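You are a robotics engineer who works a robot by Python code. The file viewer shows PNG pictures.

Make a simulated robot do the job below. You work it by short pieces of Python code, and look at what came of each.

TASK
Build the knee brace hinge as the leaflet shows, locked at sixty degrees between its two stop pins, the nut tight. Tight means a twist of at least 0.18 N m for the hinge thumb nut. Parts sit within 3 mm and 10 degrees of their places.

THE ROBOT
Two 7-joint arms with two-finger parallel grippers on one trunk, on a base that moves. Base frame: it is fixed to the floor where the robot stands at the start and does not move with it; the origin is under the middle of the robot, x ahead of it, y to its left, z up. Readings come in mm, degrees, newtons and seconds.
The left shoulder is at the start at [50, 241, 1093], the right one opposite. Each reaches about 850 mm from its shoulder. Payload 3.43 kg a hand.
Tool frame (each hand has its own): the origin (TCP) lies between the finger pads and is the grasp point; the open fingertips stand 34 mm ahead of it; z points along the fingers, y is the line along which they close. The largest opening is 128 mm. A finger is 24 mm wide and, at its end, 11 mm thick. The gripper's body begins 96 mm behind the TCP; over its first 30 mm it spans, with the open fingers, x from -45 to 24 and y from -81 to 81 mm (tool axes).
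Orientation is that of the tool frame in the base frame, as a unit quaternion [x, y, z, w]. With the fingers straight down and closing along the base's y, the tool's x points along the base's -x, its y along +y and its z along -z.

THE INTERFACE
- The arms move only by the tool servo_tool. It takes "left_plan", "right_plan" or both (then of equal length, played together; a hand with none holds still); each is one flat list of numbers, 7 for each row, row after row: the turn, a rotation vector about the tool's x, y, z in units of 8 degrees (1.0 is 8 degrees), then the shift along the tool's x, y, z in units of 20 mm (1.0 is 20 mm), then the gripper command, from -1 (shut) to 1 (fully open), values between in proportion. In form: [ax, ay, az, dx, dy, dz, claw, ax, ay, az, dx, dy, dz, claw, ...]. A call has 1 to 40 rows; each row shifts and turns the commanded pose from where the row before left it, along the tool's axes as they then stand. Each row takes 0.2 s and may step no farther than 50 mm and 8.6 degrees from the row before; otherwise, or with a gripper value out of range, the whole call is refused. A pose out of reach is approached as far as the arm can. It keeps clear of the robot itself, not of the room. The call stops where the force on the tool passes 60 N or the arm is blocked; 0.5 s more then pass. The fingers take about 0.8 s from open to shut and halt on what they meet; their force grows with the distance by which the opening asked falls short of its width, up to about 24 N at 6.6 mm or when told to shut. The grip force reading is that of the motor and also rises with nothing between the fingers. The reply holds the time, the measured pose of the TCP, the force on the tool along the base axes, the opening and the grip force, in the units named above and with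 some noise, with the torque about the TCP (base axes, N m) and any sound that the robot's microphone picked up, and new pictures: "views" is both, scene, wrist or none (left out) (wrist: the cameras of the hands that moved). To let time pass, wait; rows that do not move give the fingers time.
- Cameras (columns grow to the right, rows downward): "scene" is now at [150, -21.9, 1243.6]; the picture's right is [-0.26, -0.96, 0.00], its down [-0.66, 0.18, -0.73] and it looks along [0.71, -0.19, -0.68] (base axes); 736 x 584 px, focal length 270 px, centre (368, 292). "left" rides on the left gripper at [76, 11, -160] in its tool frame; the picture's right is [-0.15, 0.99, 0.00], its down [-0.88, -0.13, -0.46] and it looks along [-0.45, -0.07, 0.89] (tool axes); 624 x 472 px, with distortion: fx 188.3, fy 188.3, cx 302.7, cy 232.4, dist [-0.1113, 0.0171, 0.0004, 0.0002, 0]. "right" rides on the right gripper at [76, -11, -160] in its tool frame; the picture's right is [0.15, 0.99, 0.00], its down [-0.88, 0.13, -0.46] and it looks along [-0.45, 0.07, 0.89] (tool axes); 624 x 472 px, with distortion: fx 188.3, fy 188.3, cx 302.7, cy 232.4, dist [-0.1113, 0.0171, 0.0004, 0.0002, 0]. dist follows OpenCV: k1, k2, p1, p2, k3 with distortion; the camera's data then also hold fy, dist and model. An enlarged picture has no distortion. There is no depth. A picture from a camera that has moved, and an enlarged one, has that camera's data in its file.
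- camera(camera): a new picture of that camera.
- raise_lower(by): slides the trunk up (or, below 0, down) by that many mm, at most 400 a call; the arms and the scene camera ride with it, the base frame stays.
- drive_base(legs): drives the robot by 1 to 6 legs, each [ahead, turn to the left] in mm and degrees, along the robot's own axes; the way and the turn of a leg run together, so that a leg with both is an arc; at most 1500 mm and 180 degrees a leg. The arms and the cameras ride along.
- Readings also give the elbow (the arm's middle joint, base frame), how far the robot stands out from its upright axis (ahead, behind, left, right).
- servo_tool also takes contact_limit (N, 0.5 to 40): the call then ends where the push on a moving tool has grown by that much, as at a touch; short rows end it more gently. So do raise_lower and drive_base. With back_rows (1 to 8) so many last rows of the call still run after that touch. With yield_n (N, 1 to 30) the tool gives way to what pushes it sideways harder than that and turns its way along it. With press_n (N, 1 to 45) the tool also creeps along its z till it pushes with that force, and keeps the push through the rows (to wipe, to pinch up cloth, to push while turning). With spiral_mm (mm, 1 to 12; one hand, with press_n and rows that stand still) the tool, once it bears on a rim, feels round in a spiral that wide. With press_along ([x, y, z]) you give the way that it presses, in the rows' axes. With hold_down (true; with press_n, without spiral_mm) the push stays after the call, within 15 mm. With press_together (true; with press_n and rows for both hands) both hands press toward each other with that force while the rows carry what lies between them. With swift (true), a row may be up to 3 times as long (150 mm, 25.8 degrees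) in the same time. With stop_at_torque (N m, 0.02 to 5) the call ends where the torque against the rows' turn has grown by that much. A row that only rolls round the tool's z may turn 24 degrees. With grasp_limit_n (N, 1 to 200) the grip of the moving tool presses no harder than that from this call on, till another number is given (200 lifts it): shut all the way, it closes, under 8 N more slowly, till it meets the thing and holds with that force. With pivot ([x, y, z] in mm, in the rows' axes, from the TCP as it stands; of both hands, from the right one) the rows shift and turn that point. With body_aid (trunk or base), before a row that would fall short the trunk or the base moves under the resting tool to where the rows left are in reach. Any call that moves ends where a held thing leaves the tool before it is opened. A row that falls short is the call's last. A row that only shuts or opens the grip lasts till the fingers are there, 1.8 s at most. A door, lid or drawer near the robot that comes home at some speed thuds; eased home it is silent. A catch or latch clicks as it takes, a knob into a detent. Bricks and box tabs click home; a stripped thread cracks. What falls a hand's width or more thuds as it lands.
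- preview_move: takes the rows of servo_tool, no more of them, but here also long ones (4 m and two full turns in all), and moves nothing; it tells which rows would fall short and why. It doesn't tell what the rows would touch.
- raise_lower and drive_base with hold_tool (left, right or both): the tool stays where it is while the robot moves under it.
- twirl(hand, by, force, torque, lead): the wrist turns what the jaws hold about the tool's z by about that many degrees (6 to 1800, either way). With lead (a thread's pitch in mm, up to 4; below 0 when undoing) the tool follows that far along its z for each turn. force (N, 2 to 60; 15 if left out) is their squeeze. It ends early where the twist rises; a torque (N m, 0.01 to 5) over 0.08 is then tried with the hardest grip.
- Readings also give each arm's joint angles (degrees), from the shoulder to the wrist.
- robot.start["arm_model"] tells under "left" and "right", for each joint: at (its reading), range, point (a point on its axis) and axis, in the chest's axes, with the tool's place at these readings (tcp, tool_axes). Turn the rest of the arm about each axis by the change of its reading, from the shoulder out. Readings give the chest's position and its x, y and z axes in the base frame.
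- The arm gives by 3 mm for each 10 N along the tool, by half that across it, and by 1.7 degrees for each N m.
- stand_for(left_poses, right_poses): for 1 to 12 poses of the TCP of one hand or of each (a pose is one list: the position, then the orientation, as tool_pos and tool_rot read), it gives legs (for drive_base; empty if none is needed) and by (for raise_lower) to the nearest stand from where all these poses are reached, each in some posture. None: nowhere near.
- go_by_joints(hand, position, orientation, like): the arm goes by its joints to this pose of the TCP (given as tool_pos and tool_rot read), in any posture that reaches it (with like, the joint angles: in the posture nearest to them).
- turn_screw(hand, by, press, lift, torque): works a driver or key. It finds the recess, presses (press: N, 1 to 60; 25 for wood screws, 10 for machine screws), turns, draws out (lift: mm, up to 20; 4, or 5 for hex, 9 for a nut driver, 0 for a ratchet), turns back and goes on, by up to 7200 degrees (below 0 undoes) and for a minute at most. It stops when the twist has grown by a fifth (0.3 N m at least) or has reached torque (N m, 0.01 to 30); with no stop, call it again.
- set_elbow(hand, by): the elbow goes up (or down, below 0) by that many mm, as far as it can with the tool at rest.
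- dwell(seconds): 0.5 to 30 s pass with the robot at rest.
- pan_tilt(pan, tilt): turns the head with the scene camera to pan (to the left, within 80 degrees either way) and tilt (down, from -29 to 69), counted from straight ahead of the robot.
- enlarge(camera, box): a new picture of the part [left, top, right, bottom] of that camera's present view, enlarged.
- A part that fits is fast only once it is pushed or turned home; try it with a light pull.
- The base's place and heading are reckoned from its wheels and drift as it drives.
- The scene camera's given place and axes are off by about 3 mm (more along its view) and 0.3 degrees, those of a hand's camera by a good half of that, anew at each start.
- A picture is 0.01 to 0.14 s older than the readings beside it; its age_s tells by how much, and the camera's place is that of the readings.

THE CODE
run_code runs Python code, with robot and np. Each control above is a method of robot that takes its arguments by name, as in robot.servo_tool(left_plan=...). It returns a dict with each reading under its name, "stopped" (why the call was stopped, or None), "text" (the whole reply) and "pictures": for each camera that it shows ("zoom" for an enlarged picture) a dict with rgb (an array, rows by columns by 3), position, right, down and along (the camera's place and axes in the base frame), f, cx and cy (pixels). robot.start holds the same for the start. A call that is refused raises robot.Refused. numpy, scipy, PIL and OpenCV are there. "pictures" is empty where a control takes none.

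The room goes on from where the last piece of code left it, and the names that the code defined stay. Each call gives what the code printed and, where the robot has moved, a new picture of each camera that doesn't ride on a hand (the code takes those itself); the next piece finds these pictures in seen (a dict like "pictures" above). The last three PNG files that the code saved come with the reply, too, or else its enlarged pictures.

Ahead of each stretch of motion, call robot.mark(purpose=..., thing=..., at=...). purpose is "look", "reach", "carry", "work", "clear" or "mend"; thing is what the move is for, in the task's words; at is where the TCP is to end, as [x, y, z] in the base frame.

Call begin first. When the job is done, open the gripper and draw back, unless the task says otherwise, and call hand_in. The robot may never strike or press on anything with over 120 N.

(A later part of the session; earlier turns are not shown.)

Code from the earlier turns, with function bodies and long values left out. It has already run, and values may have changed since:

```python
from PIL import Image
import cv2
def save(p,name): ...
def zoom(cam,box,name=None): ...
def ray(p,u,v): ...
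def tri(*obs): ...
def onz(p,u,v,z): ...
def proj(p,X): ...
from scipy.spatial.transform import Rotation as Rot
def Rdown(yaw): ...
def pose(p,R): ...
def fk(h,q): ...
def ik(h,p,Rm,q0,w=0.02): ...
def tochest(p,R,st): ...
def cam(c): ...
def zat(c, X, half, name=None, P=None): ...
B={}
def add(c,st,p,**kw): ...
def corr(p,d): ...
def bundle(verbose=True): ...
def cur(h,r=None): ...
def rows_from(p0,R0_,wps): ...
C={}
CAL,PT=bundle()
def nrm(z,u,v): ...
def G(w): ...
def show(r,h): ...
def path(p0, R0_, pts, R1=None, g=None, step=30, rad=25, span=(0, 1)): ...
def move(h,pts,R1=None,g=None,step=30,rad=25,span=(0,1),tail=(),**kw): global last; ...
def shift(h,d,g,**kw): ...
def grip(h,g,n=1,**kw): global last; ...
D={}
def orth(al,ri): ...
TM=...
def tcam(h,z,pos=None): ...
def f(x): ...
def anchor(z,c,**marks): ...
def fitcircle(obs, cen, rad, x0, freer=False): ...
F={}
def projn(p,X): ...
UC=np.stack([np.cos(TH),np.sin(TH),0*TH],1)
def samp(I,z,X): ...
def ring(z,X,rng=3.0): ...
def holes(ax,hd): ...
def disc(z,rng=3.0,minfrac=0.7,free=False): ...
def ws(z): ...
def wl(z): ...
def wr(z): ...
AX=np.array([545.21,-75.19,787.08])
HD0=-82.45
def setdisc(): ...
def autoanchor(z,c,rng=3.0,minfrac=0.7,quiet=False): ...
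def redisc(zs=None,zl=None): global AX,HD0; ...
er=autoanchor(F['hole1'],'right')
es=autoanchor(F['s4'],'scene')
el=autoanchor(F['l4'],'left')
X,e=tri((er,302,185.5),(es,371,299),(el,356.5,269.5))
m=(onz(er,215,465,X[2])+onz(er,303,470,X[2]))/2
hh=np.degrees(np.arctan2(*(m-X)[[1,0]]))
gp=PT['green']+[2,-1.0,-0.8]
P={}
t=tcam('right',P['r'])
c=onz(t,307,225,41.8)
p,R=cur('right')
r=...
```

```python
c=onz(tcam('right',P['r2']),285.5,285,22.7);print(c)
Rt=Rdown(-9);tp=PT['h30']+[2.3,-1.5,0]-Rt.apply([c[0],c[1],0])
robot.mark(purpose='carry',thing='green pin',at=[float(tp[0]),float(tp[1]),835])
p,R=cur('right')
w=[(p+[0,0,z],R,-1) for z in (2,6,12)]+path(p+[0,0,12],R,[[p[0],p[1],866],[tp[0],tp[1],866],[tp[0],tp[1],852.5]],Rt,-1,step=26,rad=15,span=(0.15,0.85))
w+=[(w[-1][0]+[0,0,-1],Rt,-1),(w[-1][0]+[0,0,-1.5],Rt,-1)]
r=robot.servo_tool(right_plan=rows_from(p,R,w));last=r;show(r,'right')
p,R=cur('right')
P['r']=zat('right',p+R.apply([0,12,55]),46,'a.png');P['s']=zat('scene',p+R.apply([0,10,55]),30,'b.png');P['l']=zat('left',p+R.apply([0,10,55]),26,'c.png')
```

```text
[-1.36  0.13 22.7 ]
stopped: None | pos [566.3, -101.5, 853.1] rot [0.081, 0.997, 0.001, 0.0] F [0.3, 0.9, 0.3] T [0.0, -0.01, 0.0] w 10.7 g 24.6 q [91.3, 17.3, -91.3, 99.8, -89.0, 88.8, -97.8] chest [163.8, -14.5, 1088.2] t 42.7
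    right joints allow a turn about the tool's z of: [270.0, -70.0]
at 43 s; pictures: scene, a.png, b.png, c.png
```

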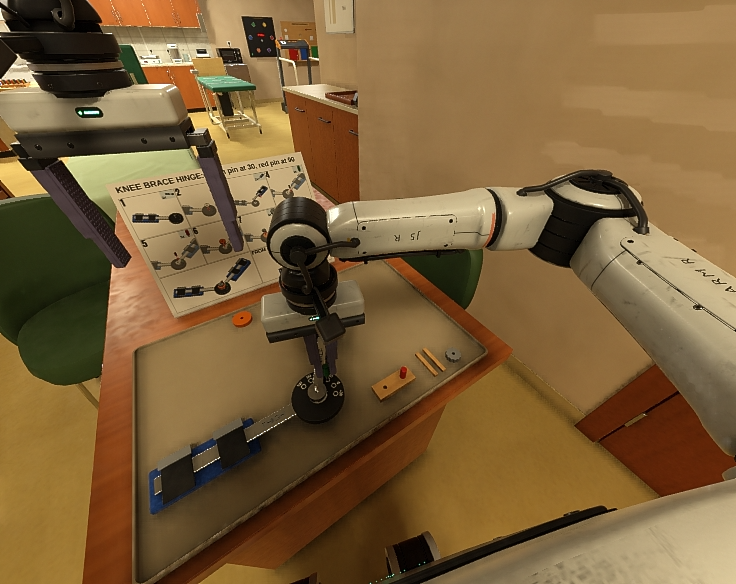

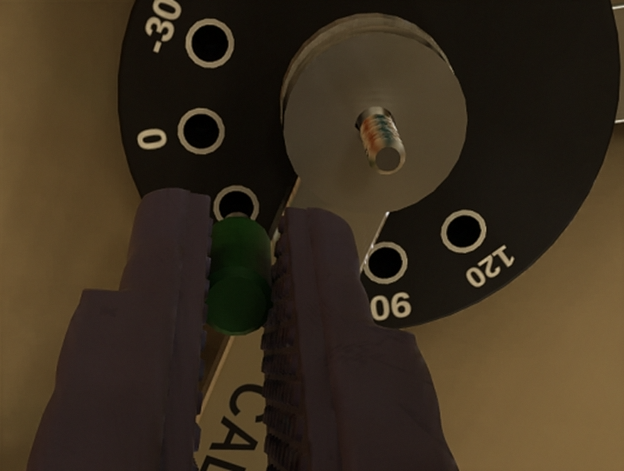

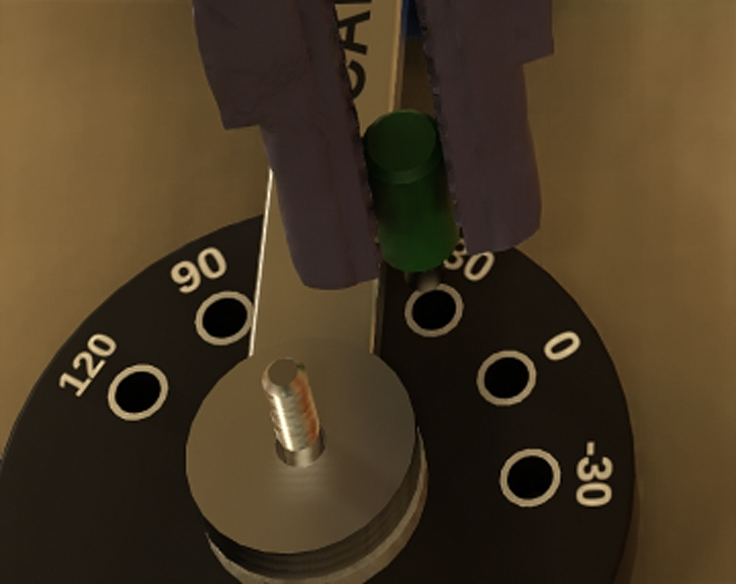

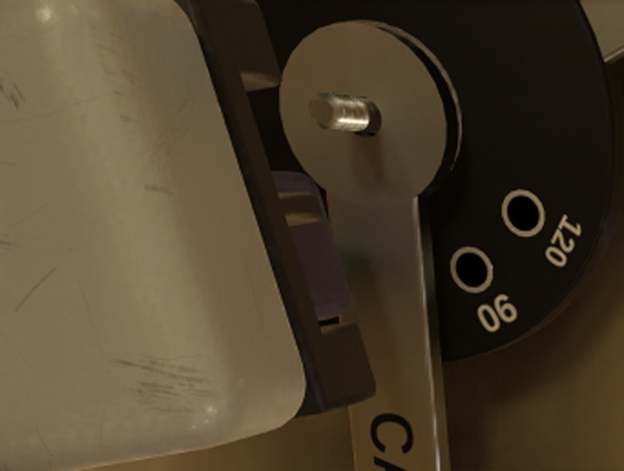

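```python
er=autoanchor(P['r'],'right');es=autoanchor(P['s'],'scene')
def sub(q,z):
    q=dict(q);q.update(f=z['f'],cx=z['cx'],cy=z['cy'],rgb=z['rgb']);return q
def toolworld(h,q):
    # tool pose in the measured world from an anchored hand picture
    pos,ri,dn,al=TM[h];At=np.array([ri,dn,al]).T@Rot.from_rotvec(np.radians(CAL[h][3:])).as_matrix();Aw=np.array([q['right'],q['down'],q['along']]).T
    At=np.array([ri,dn,al]).T;Rw=Aw@At.T;return q['position']-Rw@pos,Rw
def overlay(q,circs,name,gain=1.8):
    I=np.ascontiguousarray((255*(q['rgb']/255.)**(1/gain)).astype(np.uint8))
    for c,rad,col in circs:
        for u,v in projn(q,c+rad*UC): cv2.circle(I,(int(round((u-.5)*16)),int(round((v-.5)*16))),10,col,-1,cv2.LINE_AA,4)
    Image.fromarray(I).save(name)
pw,Rw=toolworld('right',er);print(pw,Rw[:,2],cur('right')[0])
top=pw+Rw@onz(tcam('right',P['r']),236.5,306.5,22.7);print(top-PT['h30'],tri((er,236.5,306.5),(es,402,142))[0]-PT['h30'])
p,R=cur('right')
zr=sub(er,zat('right',p+R.apply([0,0,45]),20));zs=sub(es,zat('scene',top-[0,0,22],16))
cs=[(top,4.8,(255,0,0)),(top-[0,0,1.2],6,(255,0,0)),(top-[0,0,26],6,(255,255,0)),(top-[0,0,35],2.8,(0,255,255)),(PT['h30'],3.2,(255,0,255))]
overlay(zr,cs,'a.png');overlay(zs,cs,'b.png')
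```

```text
right ['hm30', 'h0', 'h30', 'h90', 'h120'] shift [-0.37  1.45 -1.09] maxres 0.07
scene ['hm30', 'h0', 'h30', 'h90', 'h120'] shift [ 0.15  0.13 -0.3 ] maxres 0.13
[563.94 -99.58 853.9 ] [ 0.    0.01 -1.  ] [ 566.3 -101.5  853.1]
[ 1.26 -0.02 44.12] [ 1.95 -0.2  42.33]
at 43 s; pictures: a.png, b.png
```

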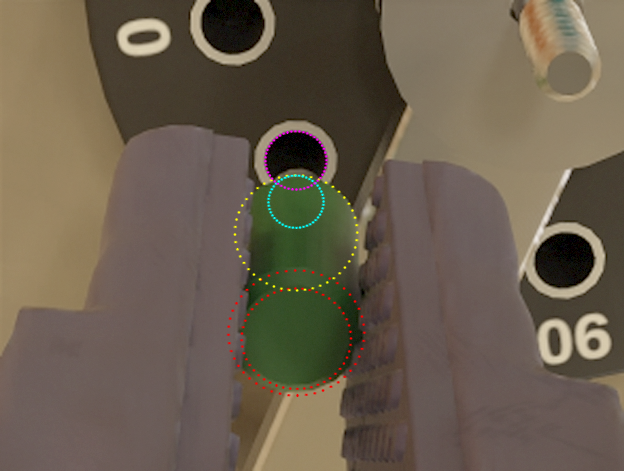

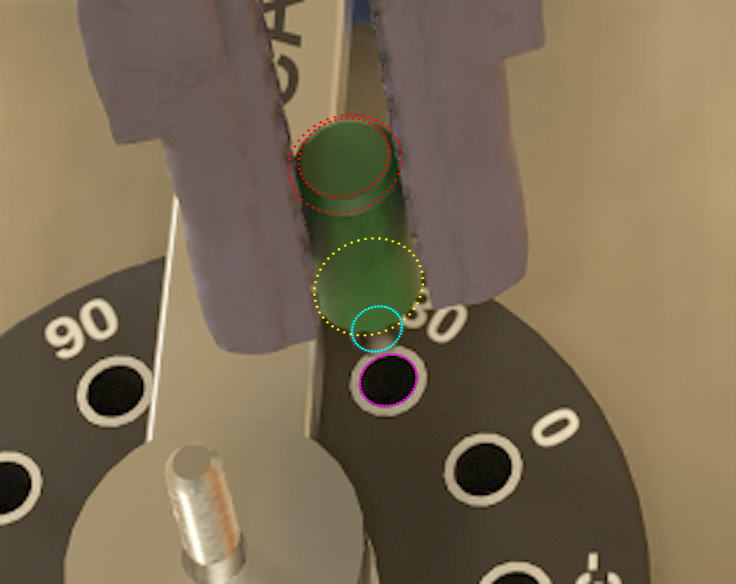

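```python
PINT=onz(tcam('right',P['r']),236.5,305,22.9);print(PINT)
def pincheck(hole):
    p,R=cur('right')
    er=autoanchor(zat('right',AX+[12,0,0],48),'right');es=autoanchor(zat('scene',AX+[12,0,0],34),'scene')
    pw,Rw=toolworld('right',er);top=pw+Rw@PINT;print('pin top - hole',top-PT[hole],'axis',Rw[:,2].round(3).tolist(),'tcp meas-read',pw-p)
    zr=sub(er,zat('right',p+R.apply([0,0,42]),22));zs=sub(es,zat('scene',top-[0,0,22],16))
    cs=[(top,4.8,(255,0,0)),(top-[0,0,26],6,(255,255,0)),(top-[0,0,36],2.8,(0,255,255)),(PT[hole],3.2,(255,0,255))]
    overlay(zr,cs,'a.png');overlay(zs,cs,'b.png');return top-PT[hole]
r=shift('right',[-1.1,0,-3.5],-1,step=2.5)
d=pincheck('h30')
```

```text
[-1.71  0.09 22.9 ]
stopped: None | pos [564.2, -100.9, 849.2] rot [0.081, 0.997, 0.001, 0.001] F [-0.7, 0.0, 0.0] T [-0.03, -0.03, -0.02] w 10.7 g 24.3 q [90.9, 17.4, -91.5, 100.3, -89.4, 88.4, -97.6] chest [163.8, -14.4, 1088.2] t 43.4
    right joints allow a turn about the tool's z of: [270.0, -70.0]
right ['hm30', 'h0', 'h90', 'h120'] shift [-0.71  1.92  0.57] maxres 0.05
scene ['hm30', 'h0', 'h30', 'h90', 'h120'] shift [ 0.11  0.1  -0.21] maxres 0.11
pin top - hole [-0.16 -0.4  39.29] axis [0.002, 0.006, -1.0] tcp meas-read [-1.52  0.93  0.07]
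at 43 s; pictures: scene, a.png, b.png
```

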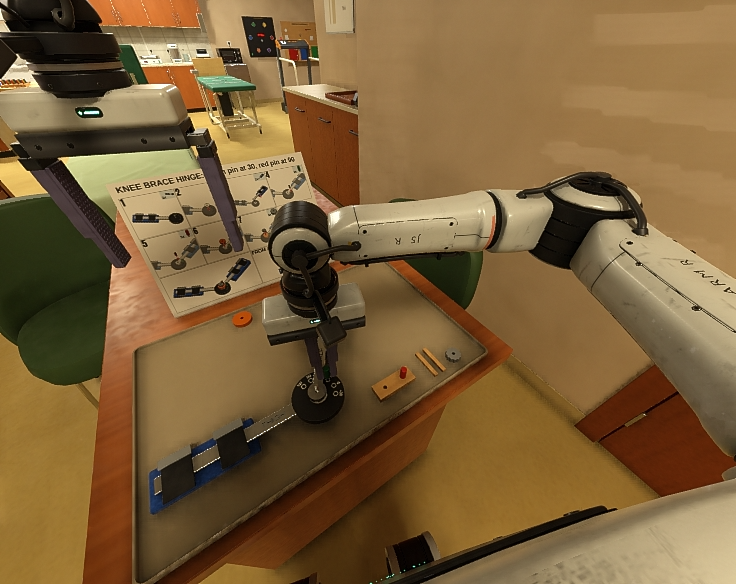

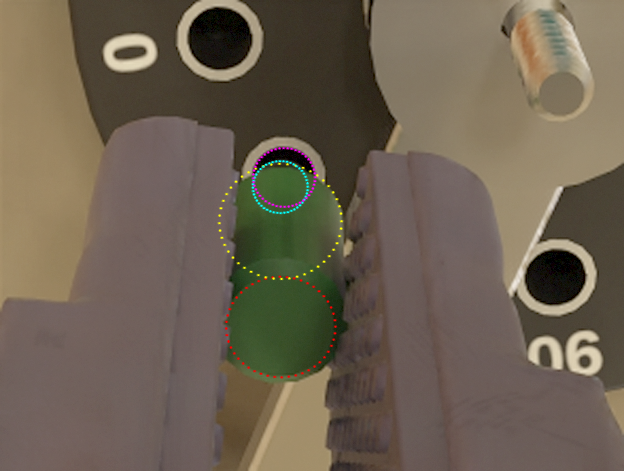

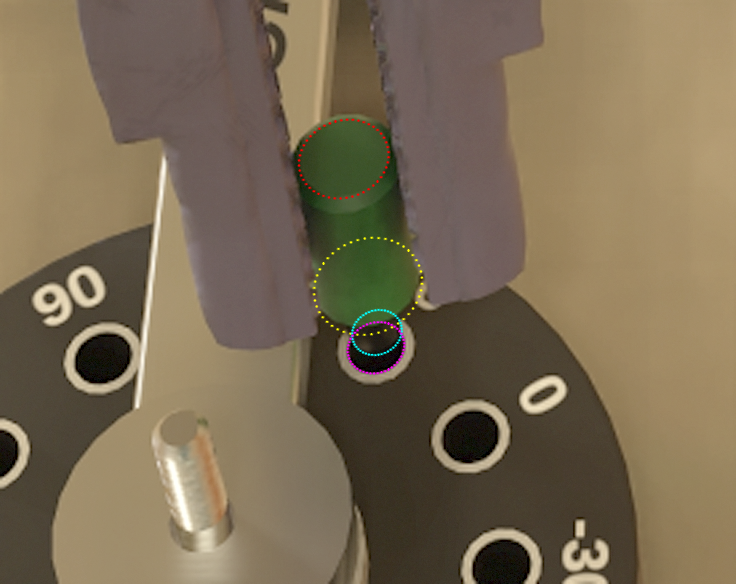

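```python
p,R=cur('right');a=p+[0.1,0.2,-0.5]
w=[(a+[0,0,-z],R,-1) for z in (0.5,2,3,4,5.5,7.5,9.5,11.5,13,14)]
r=robot.servo_tool(right_plan=rows_from(p,R,w),contact_limit=6);last=r;show(r,'right')
d=pincheck('h30')
```

```text
stopped: None | pos [564.8, -100.3, 834.1] rot [0.081, 0.997, 0.002, 0.001] F [1.4, 0.0, 0.1] T [-0.03, -0.04, 0.01] w 10.7 g 24.0 q [89.6, 17.4, -92.6, 100.2, -91.0, 87.2, -97.6] chest [163.8, -14.5, 1088.2] t 45.8
    right joints allow a turn about the tool's z of: [270.0, -70.0]
right ['hm30', 'h0', 'h90', 'h120'] shift [-0.03  1.25  0.13] maxres 0.04
scene ['hm30', 'h0', 'h90', 'h120'] shift [ 0.21  0.2  -0.21] maxres 0.10
pin top - hole [ 0.06 -0.13 25.84] axis [0.004, 0.008, -1.0] tcp meas-read [-1.94  0.55  1.71]
at 46 s; pictures: scene, a.png, b.png
```

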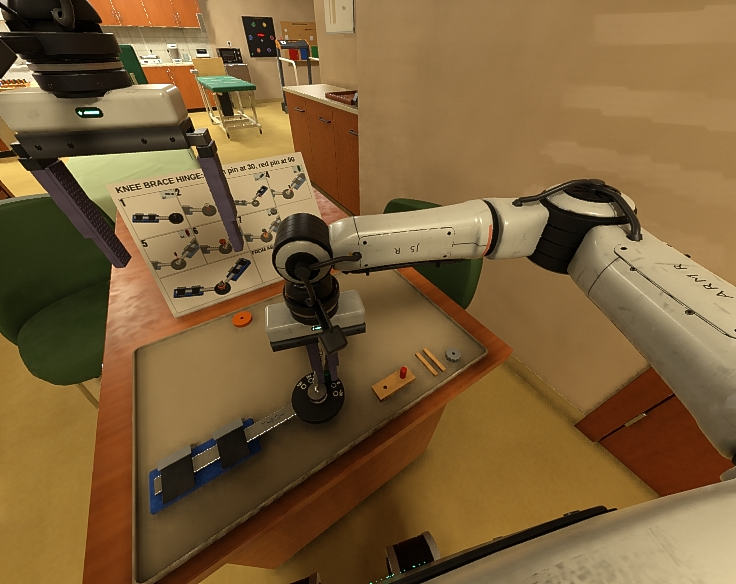

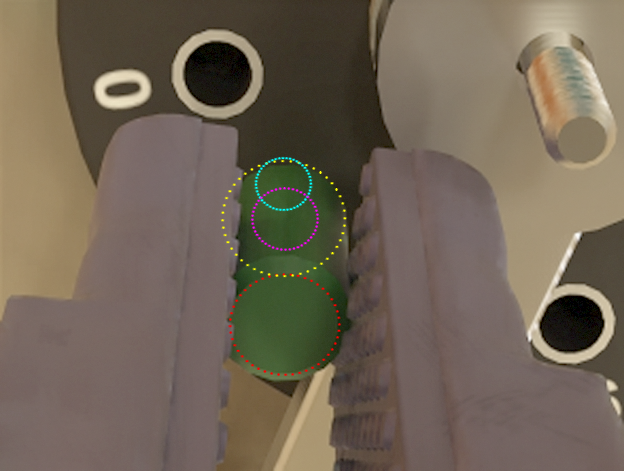

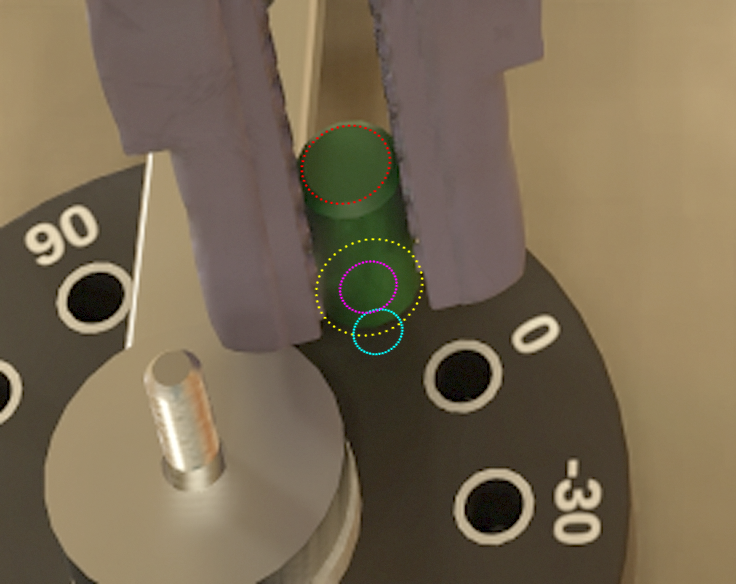

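```python
robot.mark(purpose='work',thing='green pin',at=[564.8,-100.3,833])
r=grip('right',-1,n=5,press_n=15)
d=pincheck('h30')
```

```text
stopped: None | pos [564.8, -101.3, 833.3] rot [0.081, 0.997, 0.002, 0.004] F [0.1, -0.3, 15.3] T [-0.03, 0.03, 0.01] w 10.7 g 24.0 q [89.3, 17.4, -92.7, 100.1, -91.3, 87.0, -97.6] chest [163.3, -13.3, 1088.2] t 46.9
    left_mean force: [-0.14, 0.13, 0.0]
    right_mean force: [-0.32, -0.48, 12.88]
    right joints allow a turn about the tool's z of: [270.0, -70.0]
right ['hm30', 'h0', 'h90', 'h120'] shift [ 0.17  0.05 -0.93] maxres 0.10
scene ['hm30', 'h0', 'h90', 'h120'] shift [ 0.1   0.15 -0.11] maxres 0.11
pin top - hole [ 0.04  0.06 23.86] axis [0.007, 0.008, -1.0] tcp meas-read [-2.03  1.73  0.53]
at 47 s; pictures: scene, a.png, b.png
```

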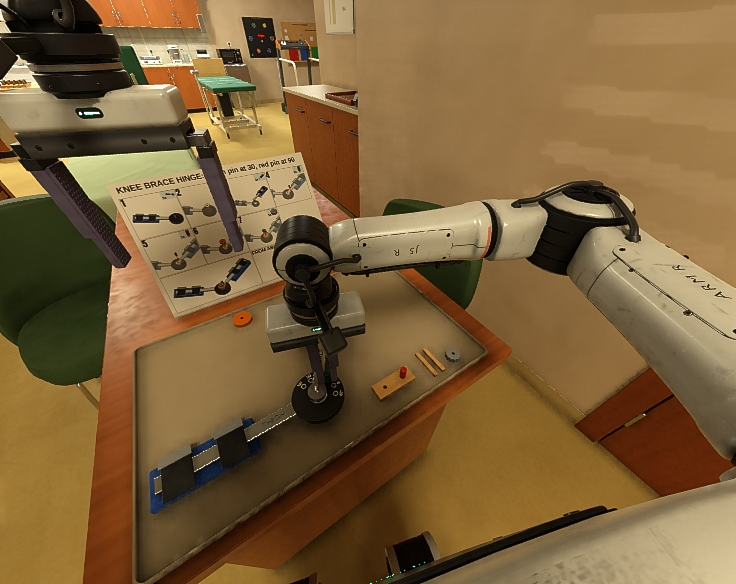

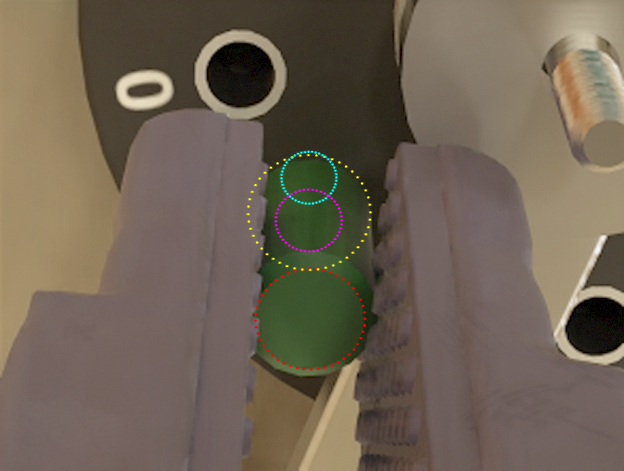

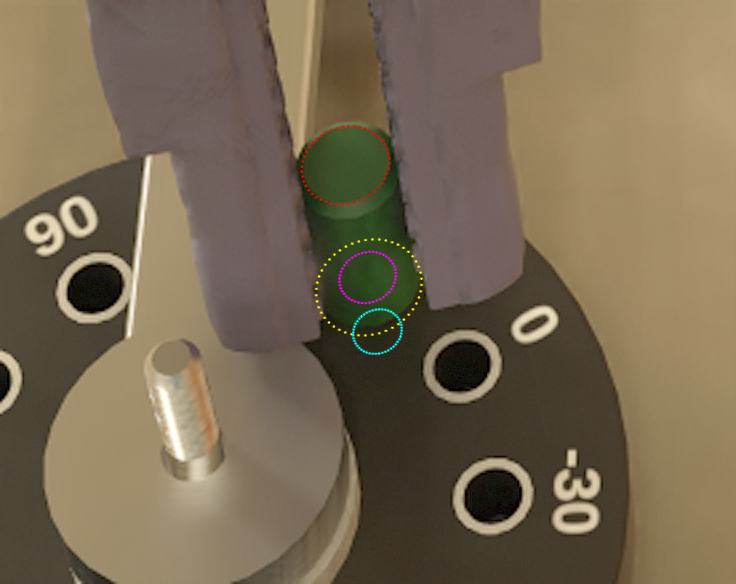

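```python
p,R=cur('right')
w=[(p+[0,0,z],R,-1) for z in (1,2,2,2,2)]
r=robot.servo_tool(right_plan=rows_from(p,R,w));last=r;show(r,'right')
d=pincheck('h30')
```

```text
stopped: None | pos [564.9, -101.3, 833.4] rot [0.08, 0.997, 0.002, 0.002] F [-0.4, -0.2, 8.3] T [-0.03, -0.01, -0.01] w 10.7 g 24.2 q [89.3, 17.4, -92.7, 100.2, -91.3, 87.0, -97.6] chest [163.7, -13.3, 1088.2] t 48.0
    left_mean force: [0.07, 0.13, -0.03]
    right_mean force: [0.41, 0.06, 8.61]
    right joints allow a turn about the tool's z of: [270.0, -70.0]
right ['hm30', 'h0', 'h90', 'h120'] shift [ 0.23  0.07 -0.92] maxres 0.09
scene ['hm30', 'h0', 'h90', 'h120'] shift [ 0.34  0.15 -0.38] maxres 0.10
pin top - hole [ 0.03  0.05 23.93] axis [0.006, 0.009, -1.0] tcp meas-read [-2.11  1.71  0.5 ]
at 48 s; pictures: scene, a.png, b.png
```

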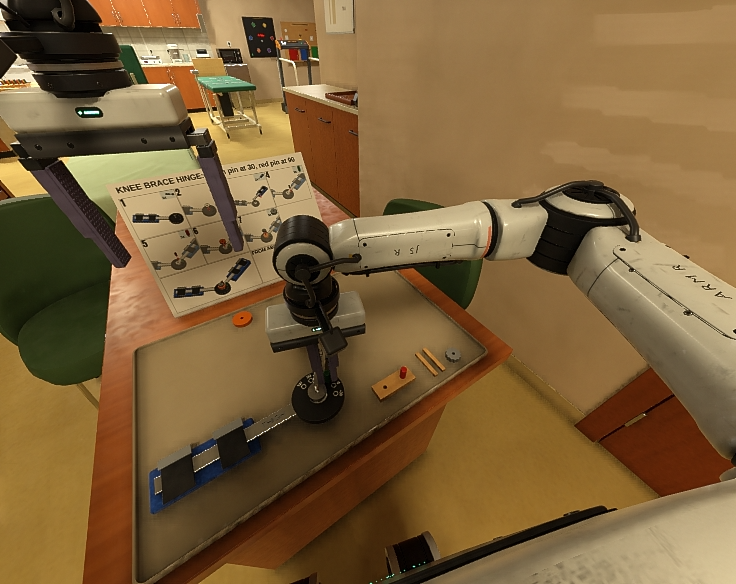

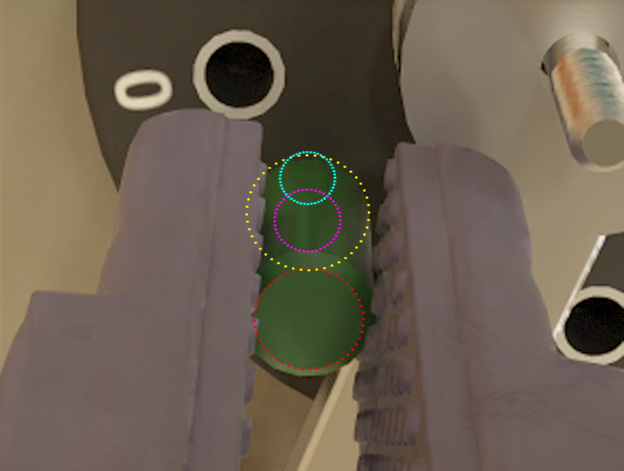

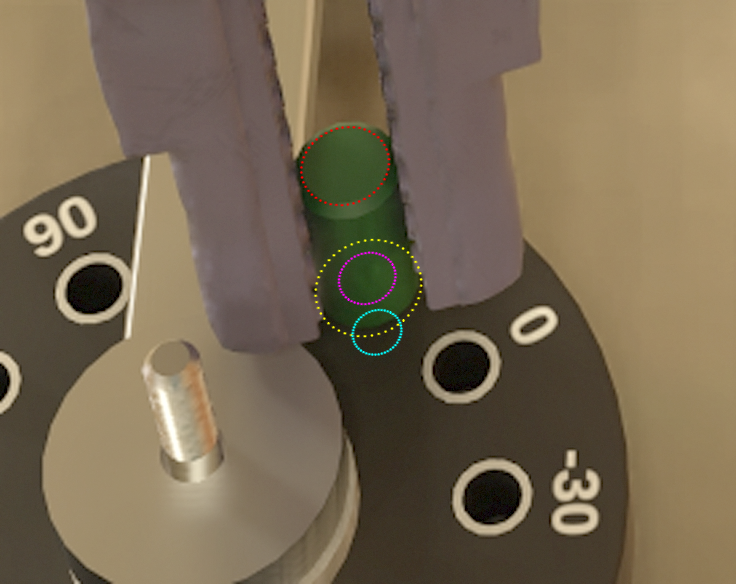

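```python
z0=zat('left',AX,28,P=cam('left'))
p,R=cur('right')
w=[(p+[0,0,z],R,-1) for z in (2,3.2,4,4,4,4)]
r=robot.servo_tool(right_plan=rows_from(p,R,w));last=r;show(r,'right')
d=pincheck('h30')
z1=zat('left',AX,28,'c.png');print(disc(wl(z0)),disc(wl(z1)))
```

```text
stopped: None | pos [564.8, -101.4, 833.4] rot [0.081, 0.997, 0.004, 0.001] F [1.4, 1.6, 2.3] T [0.09, -0.09, 0.01] w 10.7 g 23.9 q [89.3, 17.5, -92.6, 100.3, -91.3, 86.9, -97.6] chest [164.8, -13.0, 1087.1] t 49.3
    left_mean force: [0.09, 0.16, 0.32]
    right_mean force: [1.61, 2.05, 1.99]
    right joints allow a turn about the tool's z of: [270.0, -70.0]
right ['hm30', 'h0', 'h90', 'h120'] shift [0.47 1.06 0.57] maxres 0.09
scene ['hm30', 'h0', 'h90', 'h120'] shift [ 0.18  0.16 -0.21] maxres 0.11
pin top - hole [ 0.1  -0.07 23.64] axis [0.006, 0.009, -1.0] tcp meas-read [-1.96  1.68  0.21]
(array([545.55, -74.98, -82.22]), ['h90', 'h120'], np.float64(0.028474878990884633)) (array([545.68, -75.18, -82.17]), ['h90', 'h120'], np.float64(0.035138874933977604))
at 49 s; pictures: scene, a.png, b.png, c.png
```

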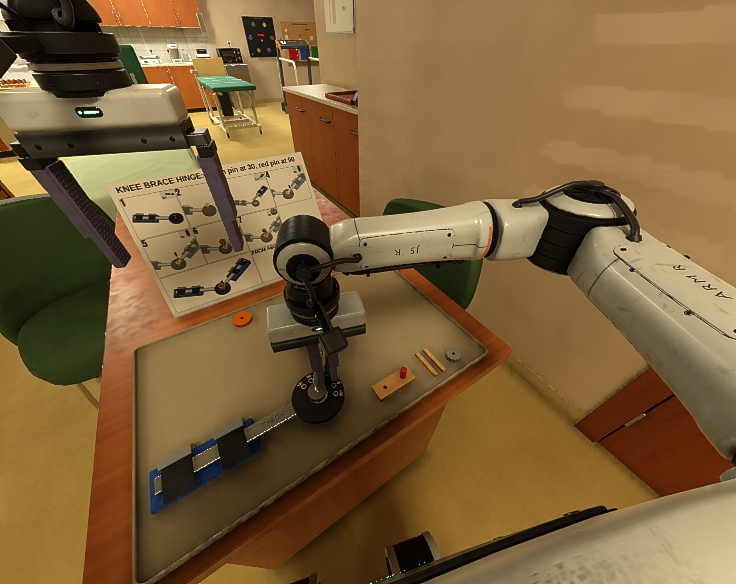

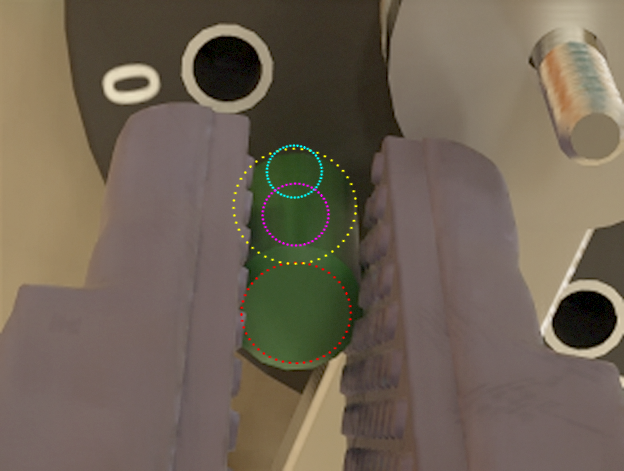

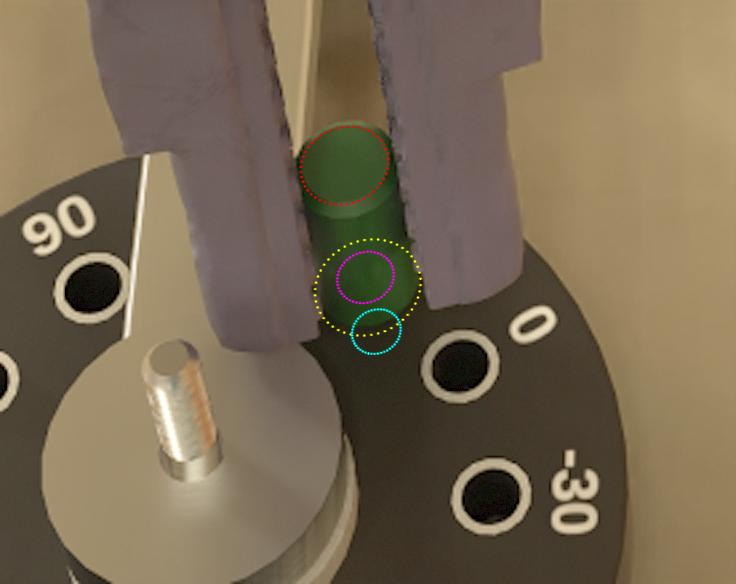

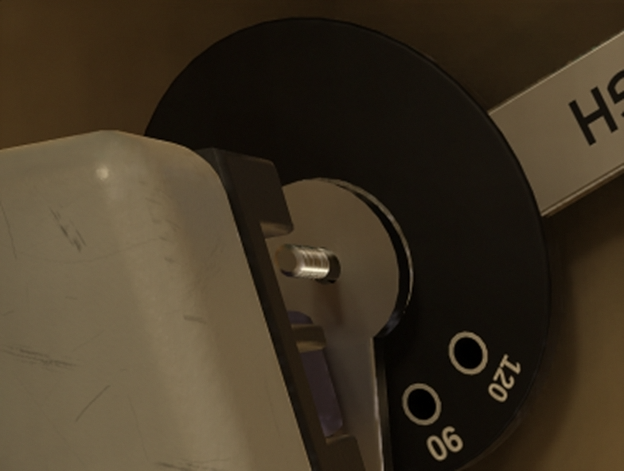

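```python
p,R=cur('right')
w=[(p+[0.3,0.4,z],R,-1) for z in (1.2,2.4,2.4,2.4,2.4)]
r=robot.servo_tool(right_plan=rows_from(p,R,w));last=r;show(r,'right')
d=pincheck('h30')
z1=zat('left',AX,28,'c.png');print(disc(wl(z1)),disc(ws(zat('scene',AX,36))))
```

```text
stopped: None | pos [566.9, -99.6, 835.7] rot [0.081, 0.997, 0.001, 0.0] F [0.5, 0.1, 0.0] T [0.0, -0.01, 0.03] w 10.7 g 23.8 q [89.6, 17.2, -92.5, 99.8, -90.9, 87.3, -97.8] chest [164.8, -13.2, 1087.1] t 50.4
    left_mean force: [0.17, -0.19, -0.18]
    right_mean force: [0.13, 0.16, 0.2]
    right joints allow a turn about the tool's z of: [270.0, -70.0]
right ['hm30', 'h0', 'h90', 'h120'] shift [ 0.64  0.08 -0.38] maxres 0.04
scene ['hm30', 'h0', 'h90', 'h120'] shift [ 0.32  0.2  -0.39] maxres 0.13
pin top - hole [ 1.12  0.32 26.34] axis [0.001, 0.007, -1.0] tcp meas-read [-2.91  0.32  0.62]
(array([545.67, -75.14, -82.2 ]), ['h90', 'h120'], np.float64(0.032394195523934854)) (array([545.69, -75.23, -82.54]), ['hm30', 'h0', 'h90', 'h120'], np.float64(0.0345770029871062))
at 50 s; pictures: scene, a.png, b.png, c.png
```

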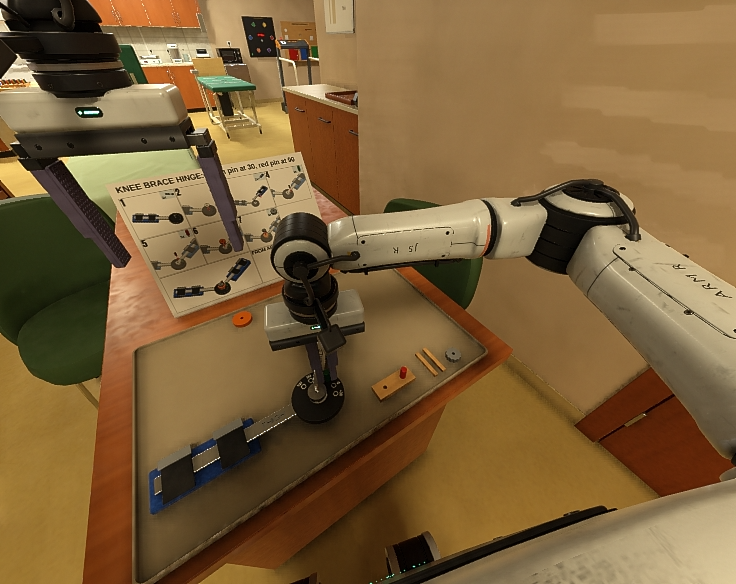

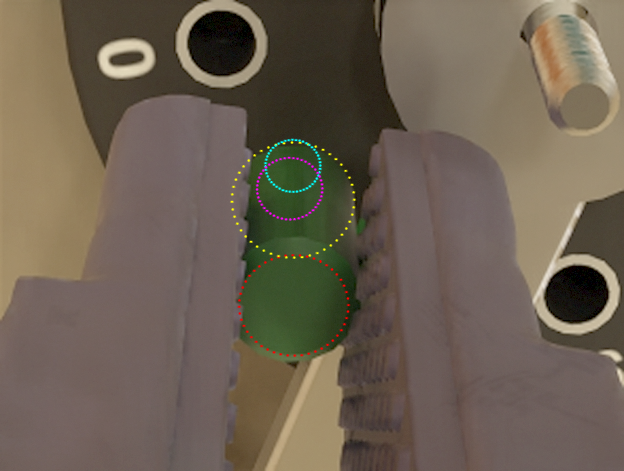

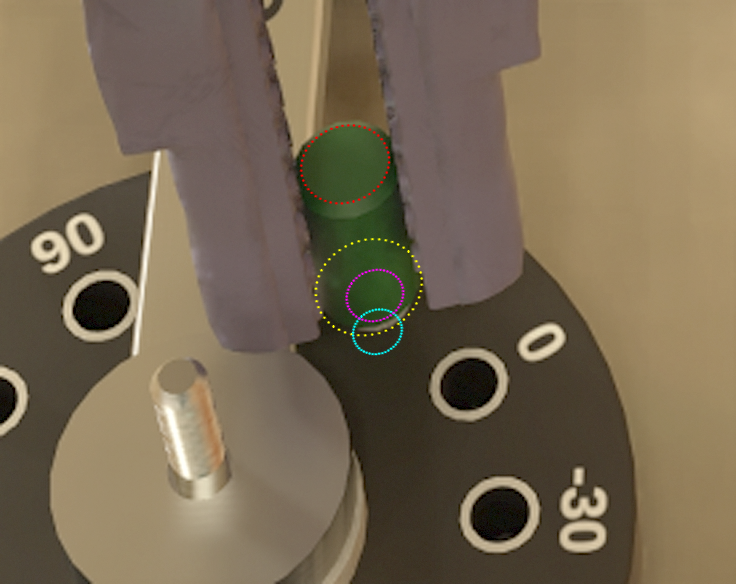

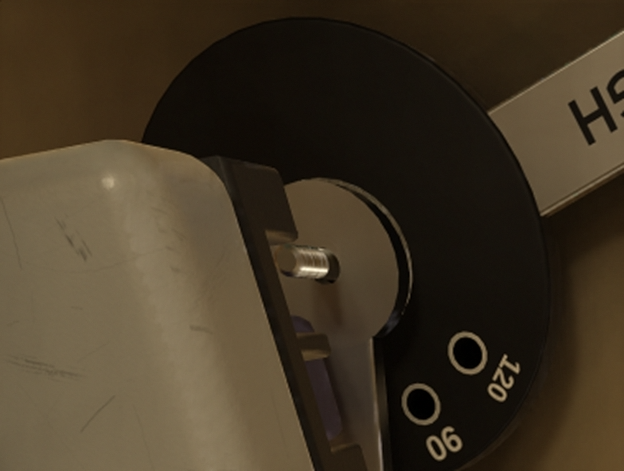

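```python
def big(q,X,half,k=5):
    u,v=proj(q,X);x0,y0=int(u-half),int(v-half*0.75);x0=max(x0,0);y0=max(y0,0)
    I=q['rgb'][y0:y0+int(1.5*half),x0:x0+2*half];I=cv2.resize(np.ascontiguousarray(I),None,fx=k,fy=k,interpolation=cv2.INTER_CUBIC)
    o=dict(q);o.update(rgb=I,f=q['f']*k,cx=(q['cx']-x0)*k,cy=(q['cy']-y0)*k);return o
T=PT['red']
cs=[(T,4.8,(255,255,255)),(T-[0,0,22],6,(0,255,0)),(T-[0,0,24],6,(255,255,0)),(T-[0,0,26],6,(0,255,255))]
overlay(big(corr(D['l2'],CAL['left']),T-[0,0,12],90,4),cs,'a.png')
overlay(big(corr(D['s'],CAL['scene']),T-[0,0,12],110,3),cs,'b.png')
zz=zoom('scene',[284,160,308,180]);save(zz,'c.png')
print(tri((corr(B['s_parts'],CAL['scene']),119,543),(corr(B['l_parts'],CAL['left']),508,53),(corr(C['r_parts'],CAL['right']),591,216)))
print(tri((corr(B['s_parts'],CAL['scene']),59,453),(corr(B['l_parts'],CAL['left']),561,134),(corr(C['r_parts'],CAL['right']),567,288)))
```

```text
(array([ 494.36, -172.42,  778.15]), array([0.41, 0.44, 0.12]))
(array([ 523.09, -168.41,  779.7 ]), array([0.24, 0.24, 0.1 ]))
at 50 s; pictures: a.png, b.png, c.png
```

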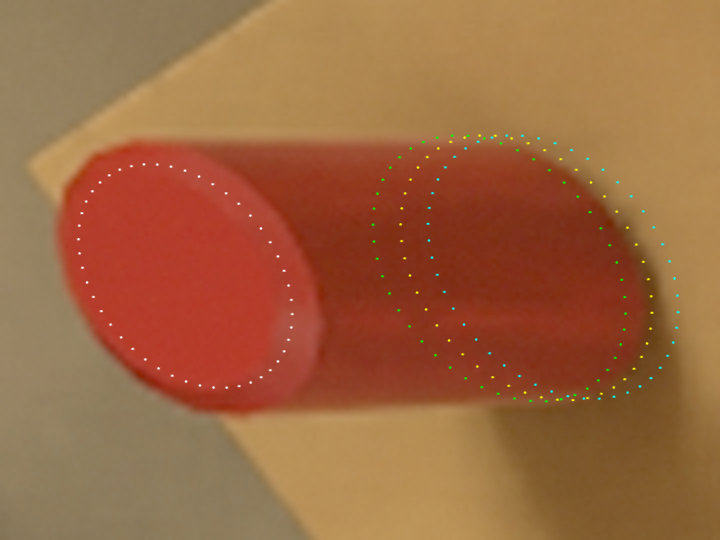

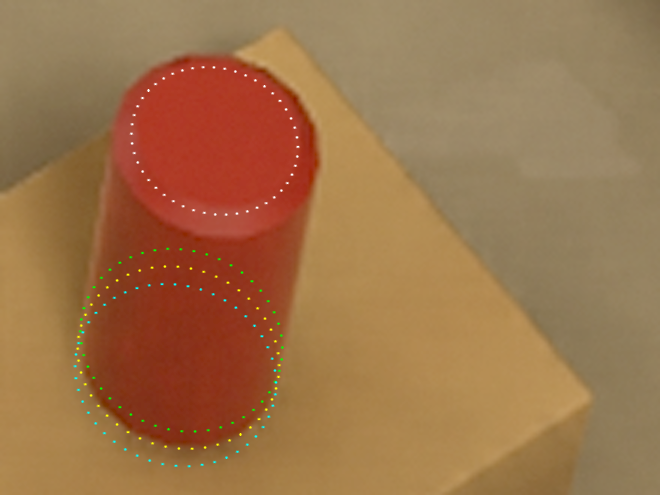

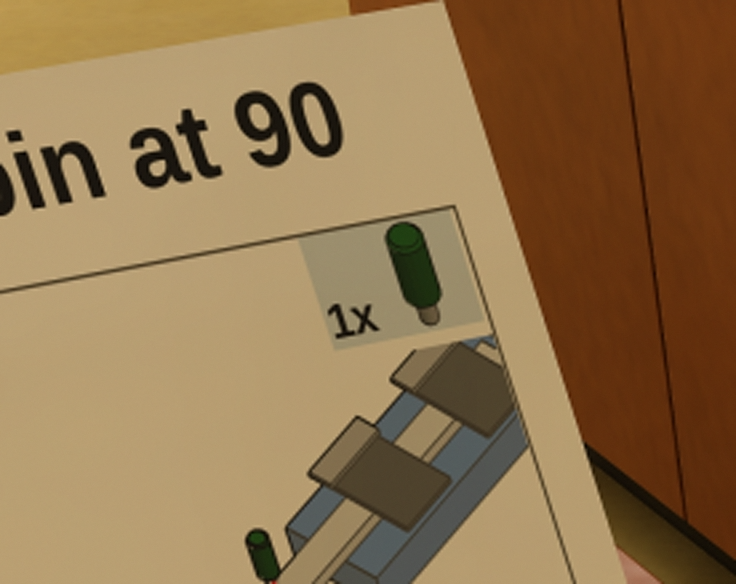

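```python
p,R=cur('right')
w=[(p+[-0.7,-0.2,-1.2],R,-1),(p+[-0.8,-0.25,-2.4],R,-1)]+[(p+[-0.8,-0.25,-2.4],R,-1)]*6
r=robot.servo_tool(right_plan=rows_from(p,R,w),press_n=30);last=r;show(r,'right')
d=pincheck('h30')
```

```text
stopped: None | pos [565.0, -100.5, 831.6] rot [0.08, 0.997, 0.002, 0.004] F [-2.0, -4.5, 29.4] T [-0.08, 0.11, 0.0] w 10.7 g 24.7 q [89.0, 17.3, -92.8, 99.9, -91.9, 86.8, -97.7] chest [161.4, -13.1, 1088.9] t 52.2
    left_mean force: [-0.09, -0.05, -0.33]
    right_mean force: [-1.71, -3.26, 27.77]
    right joints allow a turn about the tool's z of: [270.0, -70.0]
right ['hm30', 'h0', 'h90', 'h120'] shift [-0.62  1.58 -0.88] maxres 0.07
scene ['hm30', 'h0', 'h90', 'h120'] shift [ 0.37  0.07 -0.46] maxres 0.09
pin top - hole [ 1.27  0.32 21.72] axis [0.011, 0.008, -1.0] tcp meas-read [-1.09  1.2   0.08]
at 52 s; pictures: scene, a.png, b.png
```

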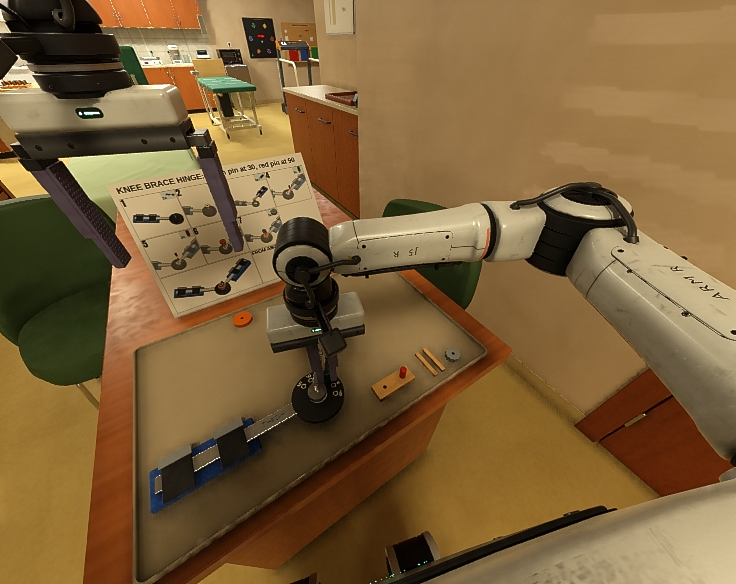

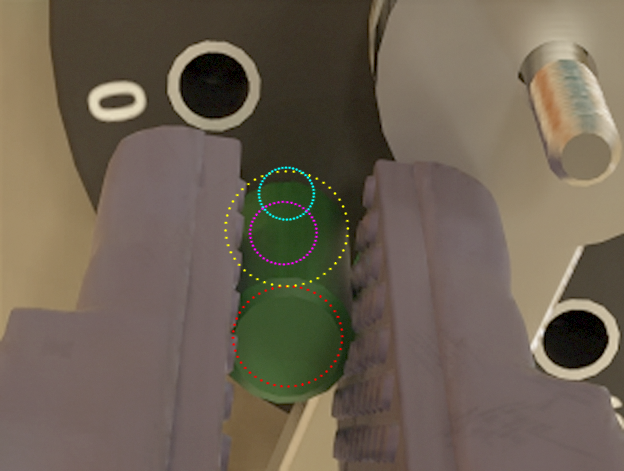

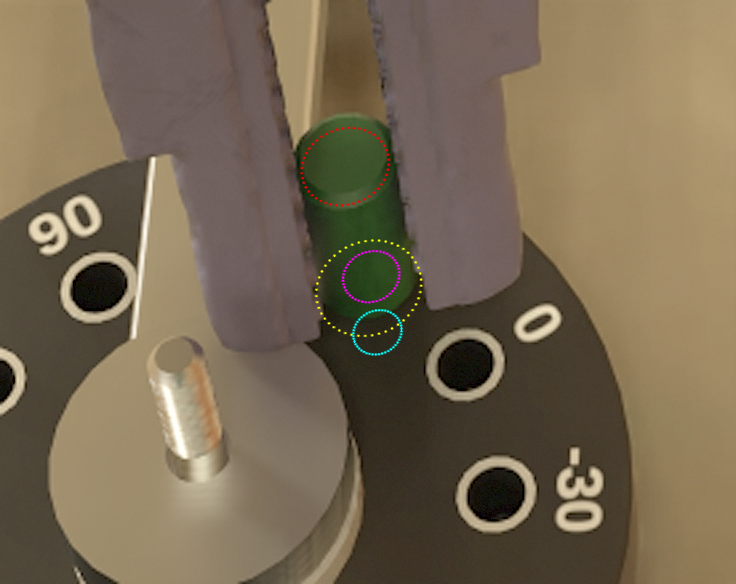

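```python
p,R=cur('right')
w=[(p+[-0.5*z/11,-0.5*z/11,z],R,-1) for z in (4,8,11,11,11)]
r=robot.servo_tool(right_plan=rows_from(p,R,w));last=r;show(r,'right')
```

```text
stopped: None | pos [565.0, -100.5, 831.7] rot [0.08, 0.997, 0.002, 0.003] F [2.1, 0.2, 6.5] T [0.04, -0.01, -0.01] w 10.7 g 23.9 q [89.1, 17.3, -92.7, 100.1, -91.7, 86.8, -97.5] chest [164.3, -13.2, 1086.9] t 53.3
    left_mean force: [0.08, -0.25, 0.28]
    right_mean force: [0.56, 0.46, 5.33]
    right joints allow a turn about the tool's z of: [270.0, -70.0]
at 53 s; pictures: scene
```

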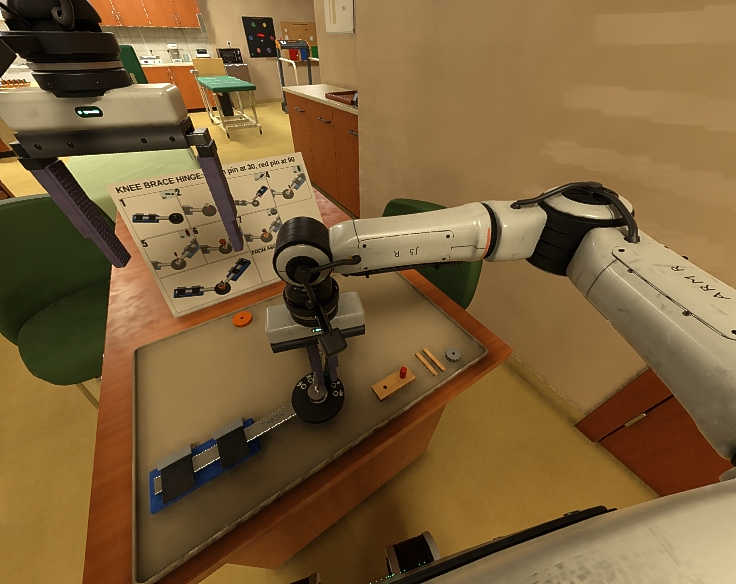

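```python
p,R=cur('right')
w=[(p+[0.2,0,z],R,-1) for z in (2.5,4.2,4.2,4.2,4.2)]
r=robot.servo_tool(right_plan=rows_from(p,R,w));last=r;show(r,'right')
d=pincheck('h30');print(disc(wl(zat('left',AX,28))),disc(ws(zat('scene',AX,36))))
```

```text
stopped: None | pos [567.2, -100.7, 833.1] rot [0.081, 0.997, 0.0, 0.0] F [0.4, 1.2, 0.8] T [-0.04, 0.02, 0.04] w 10.7 g 23.9 q [89.2, 17.2, -92.6, 99.9, -91.3, 87.2, -97.7] chest [164.6, -13.3, 1087.0] t 54.4
    left_mean force: [-0.06, 0.18, -0.12]
    right_mean force: [0.41, 0.03, 0.38]
    right joints allow a turn about the tool's z of: [270.0, -70.0]
right ['hm30', 'h0', 'h90', 'h120'] shift [ 0.08  1.64 -0.24] maxres 0.07
scene ['hm30', 'h0', 'h90', 'h120'] shift [ 0.51  0.17 -0.49] maxres 0.13
pin top - hole [ 0.8   0.11 23.09] axis [0.0, 0.005, -1.0] tcp meas-read [-3.53  1.25 -0.03]
(array([545.19, -78.28, -82.27]), ['h90', 'h120'], np.float64(0.002547566405446844)) (array([545.56, -75.22, -82.54]), ['hm30', 'h0', 'h90', 'h120'], np.float64(0.07274858196183231))
at 54 s; pictures: scene, a.png, b.png
```

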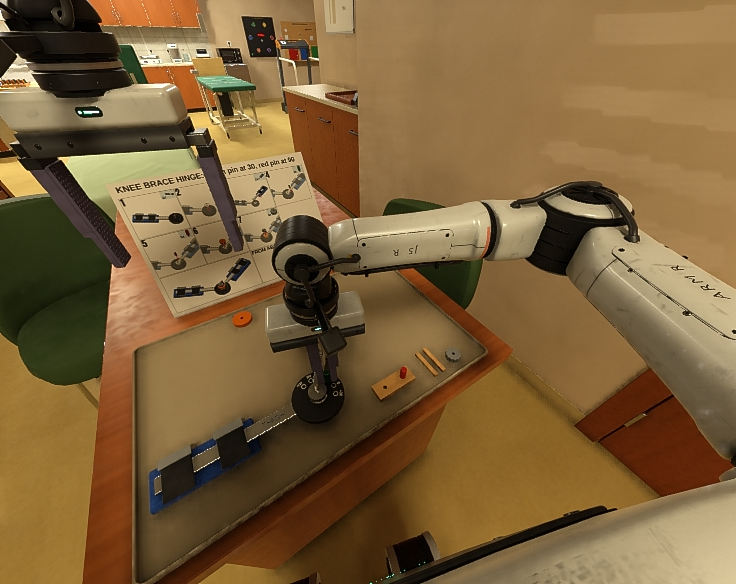

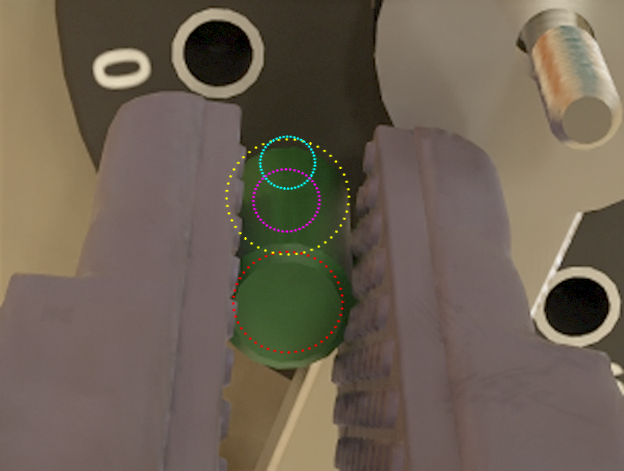

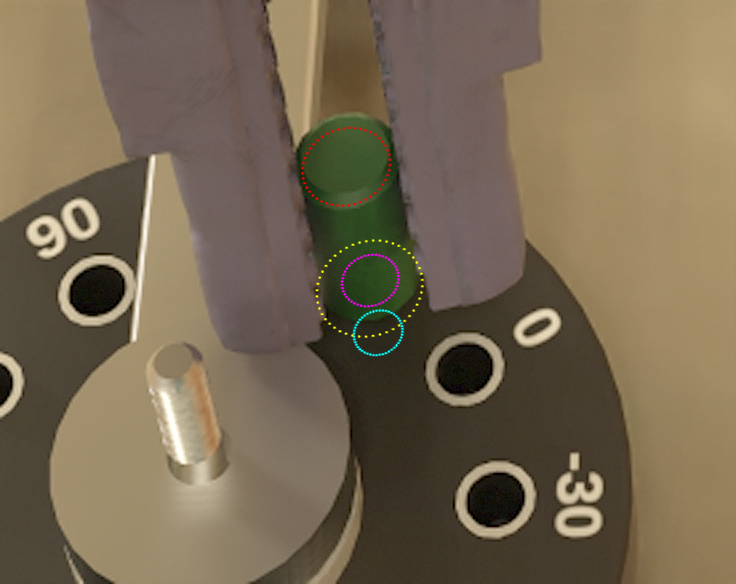

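```python
robot.mark(purpose='clear',thing='green pin',at=[566,-101,866])
p,R=cur('right');a=p+[-0.2,0,-1.0]
r=robot.servo_tool(right_plan=rows_from(p,R,[(a,R,-1),(a,R,G(21)),(a,R,G(21))]));last=r;show(r,'right')
gp=PT['red']+[2.0,-0.7,-0.8]
robot.mark(purpose='reach',thing='red pin',at=[float(gp[0]),float(gp[1]),826])
p,R=cur('right')
r=move('right',[[p[0],p[1],864],[gp[0],gp[1],862],[gp[0],gp[1],845]],Rdown(7.5),G(21),step=30,rad=14,span=(0.2,0.9),tail=[G(21)])
p,R=cur('right')
P['r']=zat('right',p+R.apply([0,0,40]),40,'a.png');P['s']=zat('scene',AX+[8,0,12],34,'b.png');P['l']=zat('left',AX+[8,0,12],28,'c.png')
```

```text
stopped: None | pos [566.1, -100.8, 831.7] rot [0.081, 0.997, 0.0, 0.001] F [0.2, -1.1, 0.6] T [0.04, -0.03, -0.01] w 20.6 g 0.0 q [89.1, 17.3, -92.7, 99.9, -91.4, 87.0, -97.7] chest [164.6, -13.3, 1087.0] t 55.5
    left_mean force: [0.07, 0.1, -0.06]
    right_mean force: [-0.23, -0.32, 0.33]
    right joints allow a turn about the tool's z of: [270.0, -70.0]
stopped: None | pos [517.5, -229.9, 844.5] rot [-0.064, 0.998, 0.003, 0.001] F [0.1, -0.1, 0.2] T [-0.01, 0.01, -0.01] w 20.7 g 0.1 q [89.3, 43.7, -90.6, 118.9, -91.1, 88.9, -121.7] chest [164.6, -13.3, 1087.0] t 57.7
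    right joints allow a turn about the tool's z of: [290.0, -50.0]
at 58 s; pictures: scene, a.png, b.png, c.png
```

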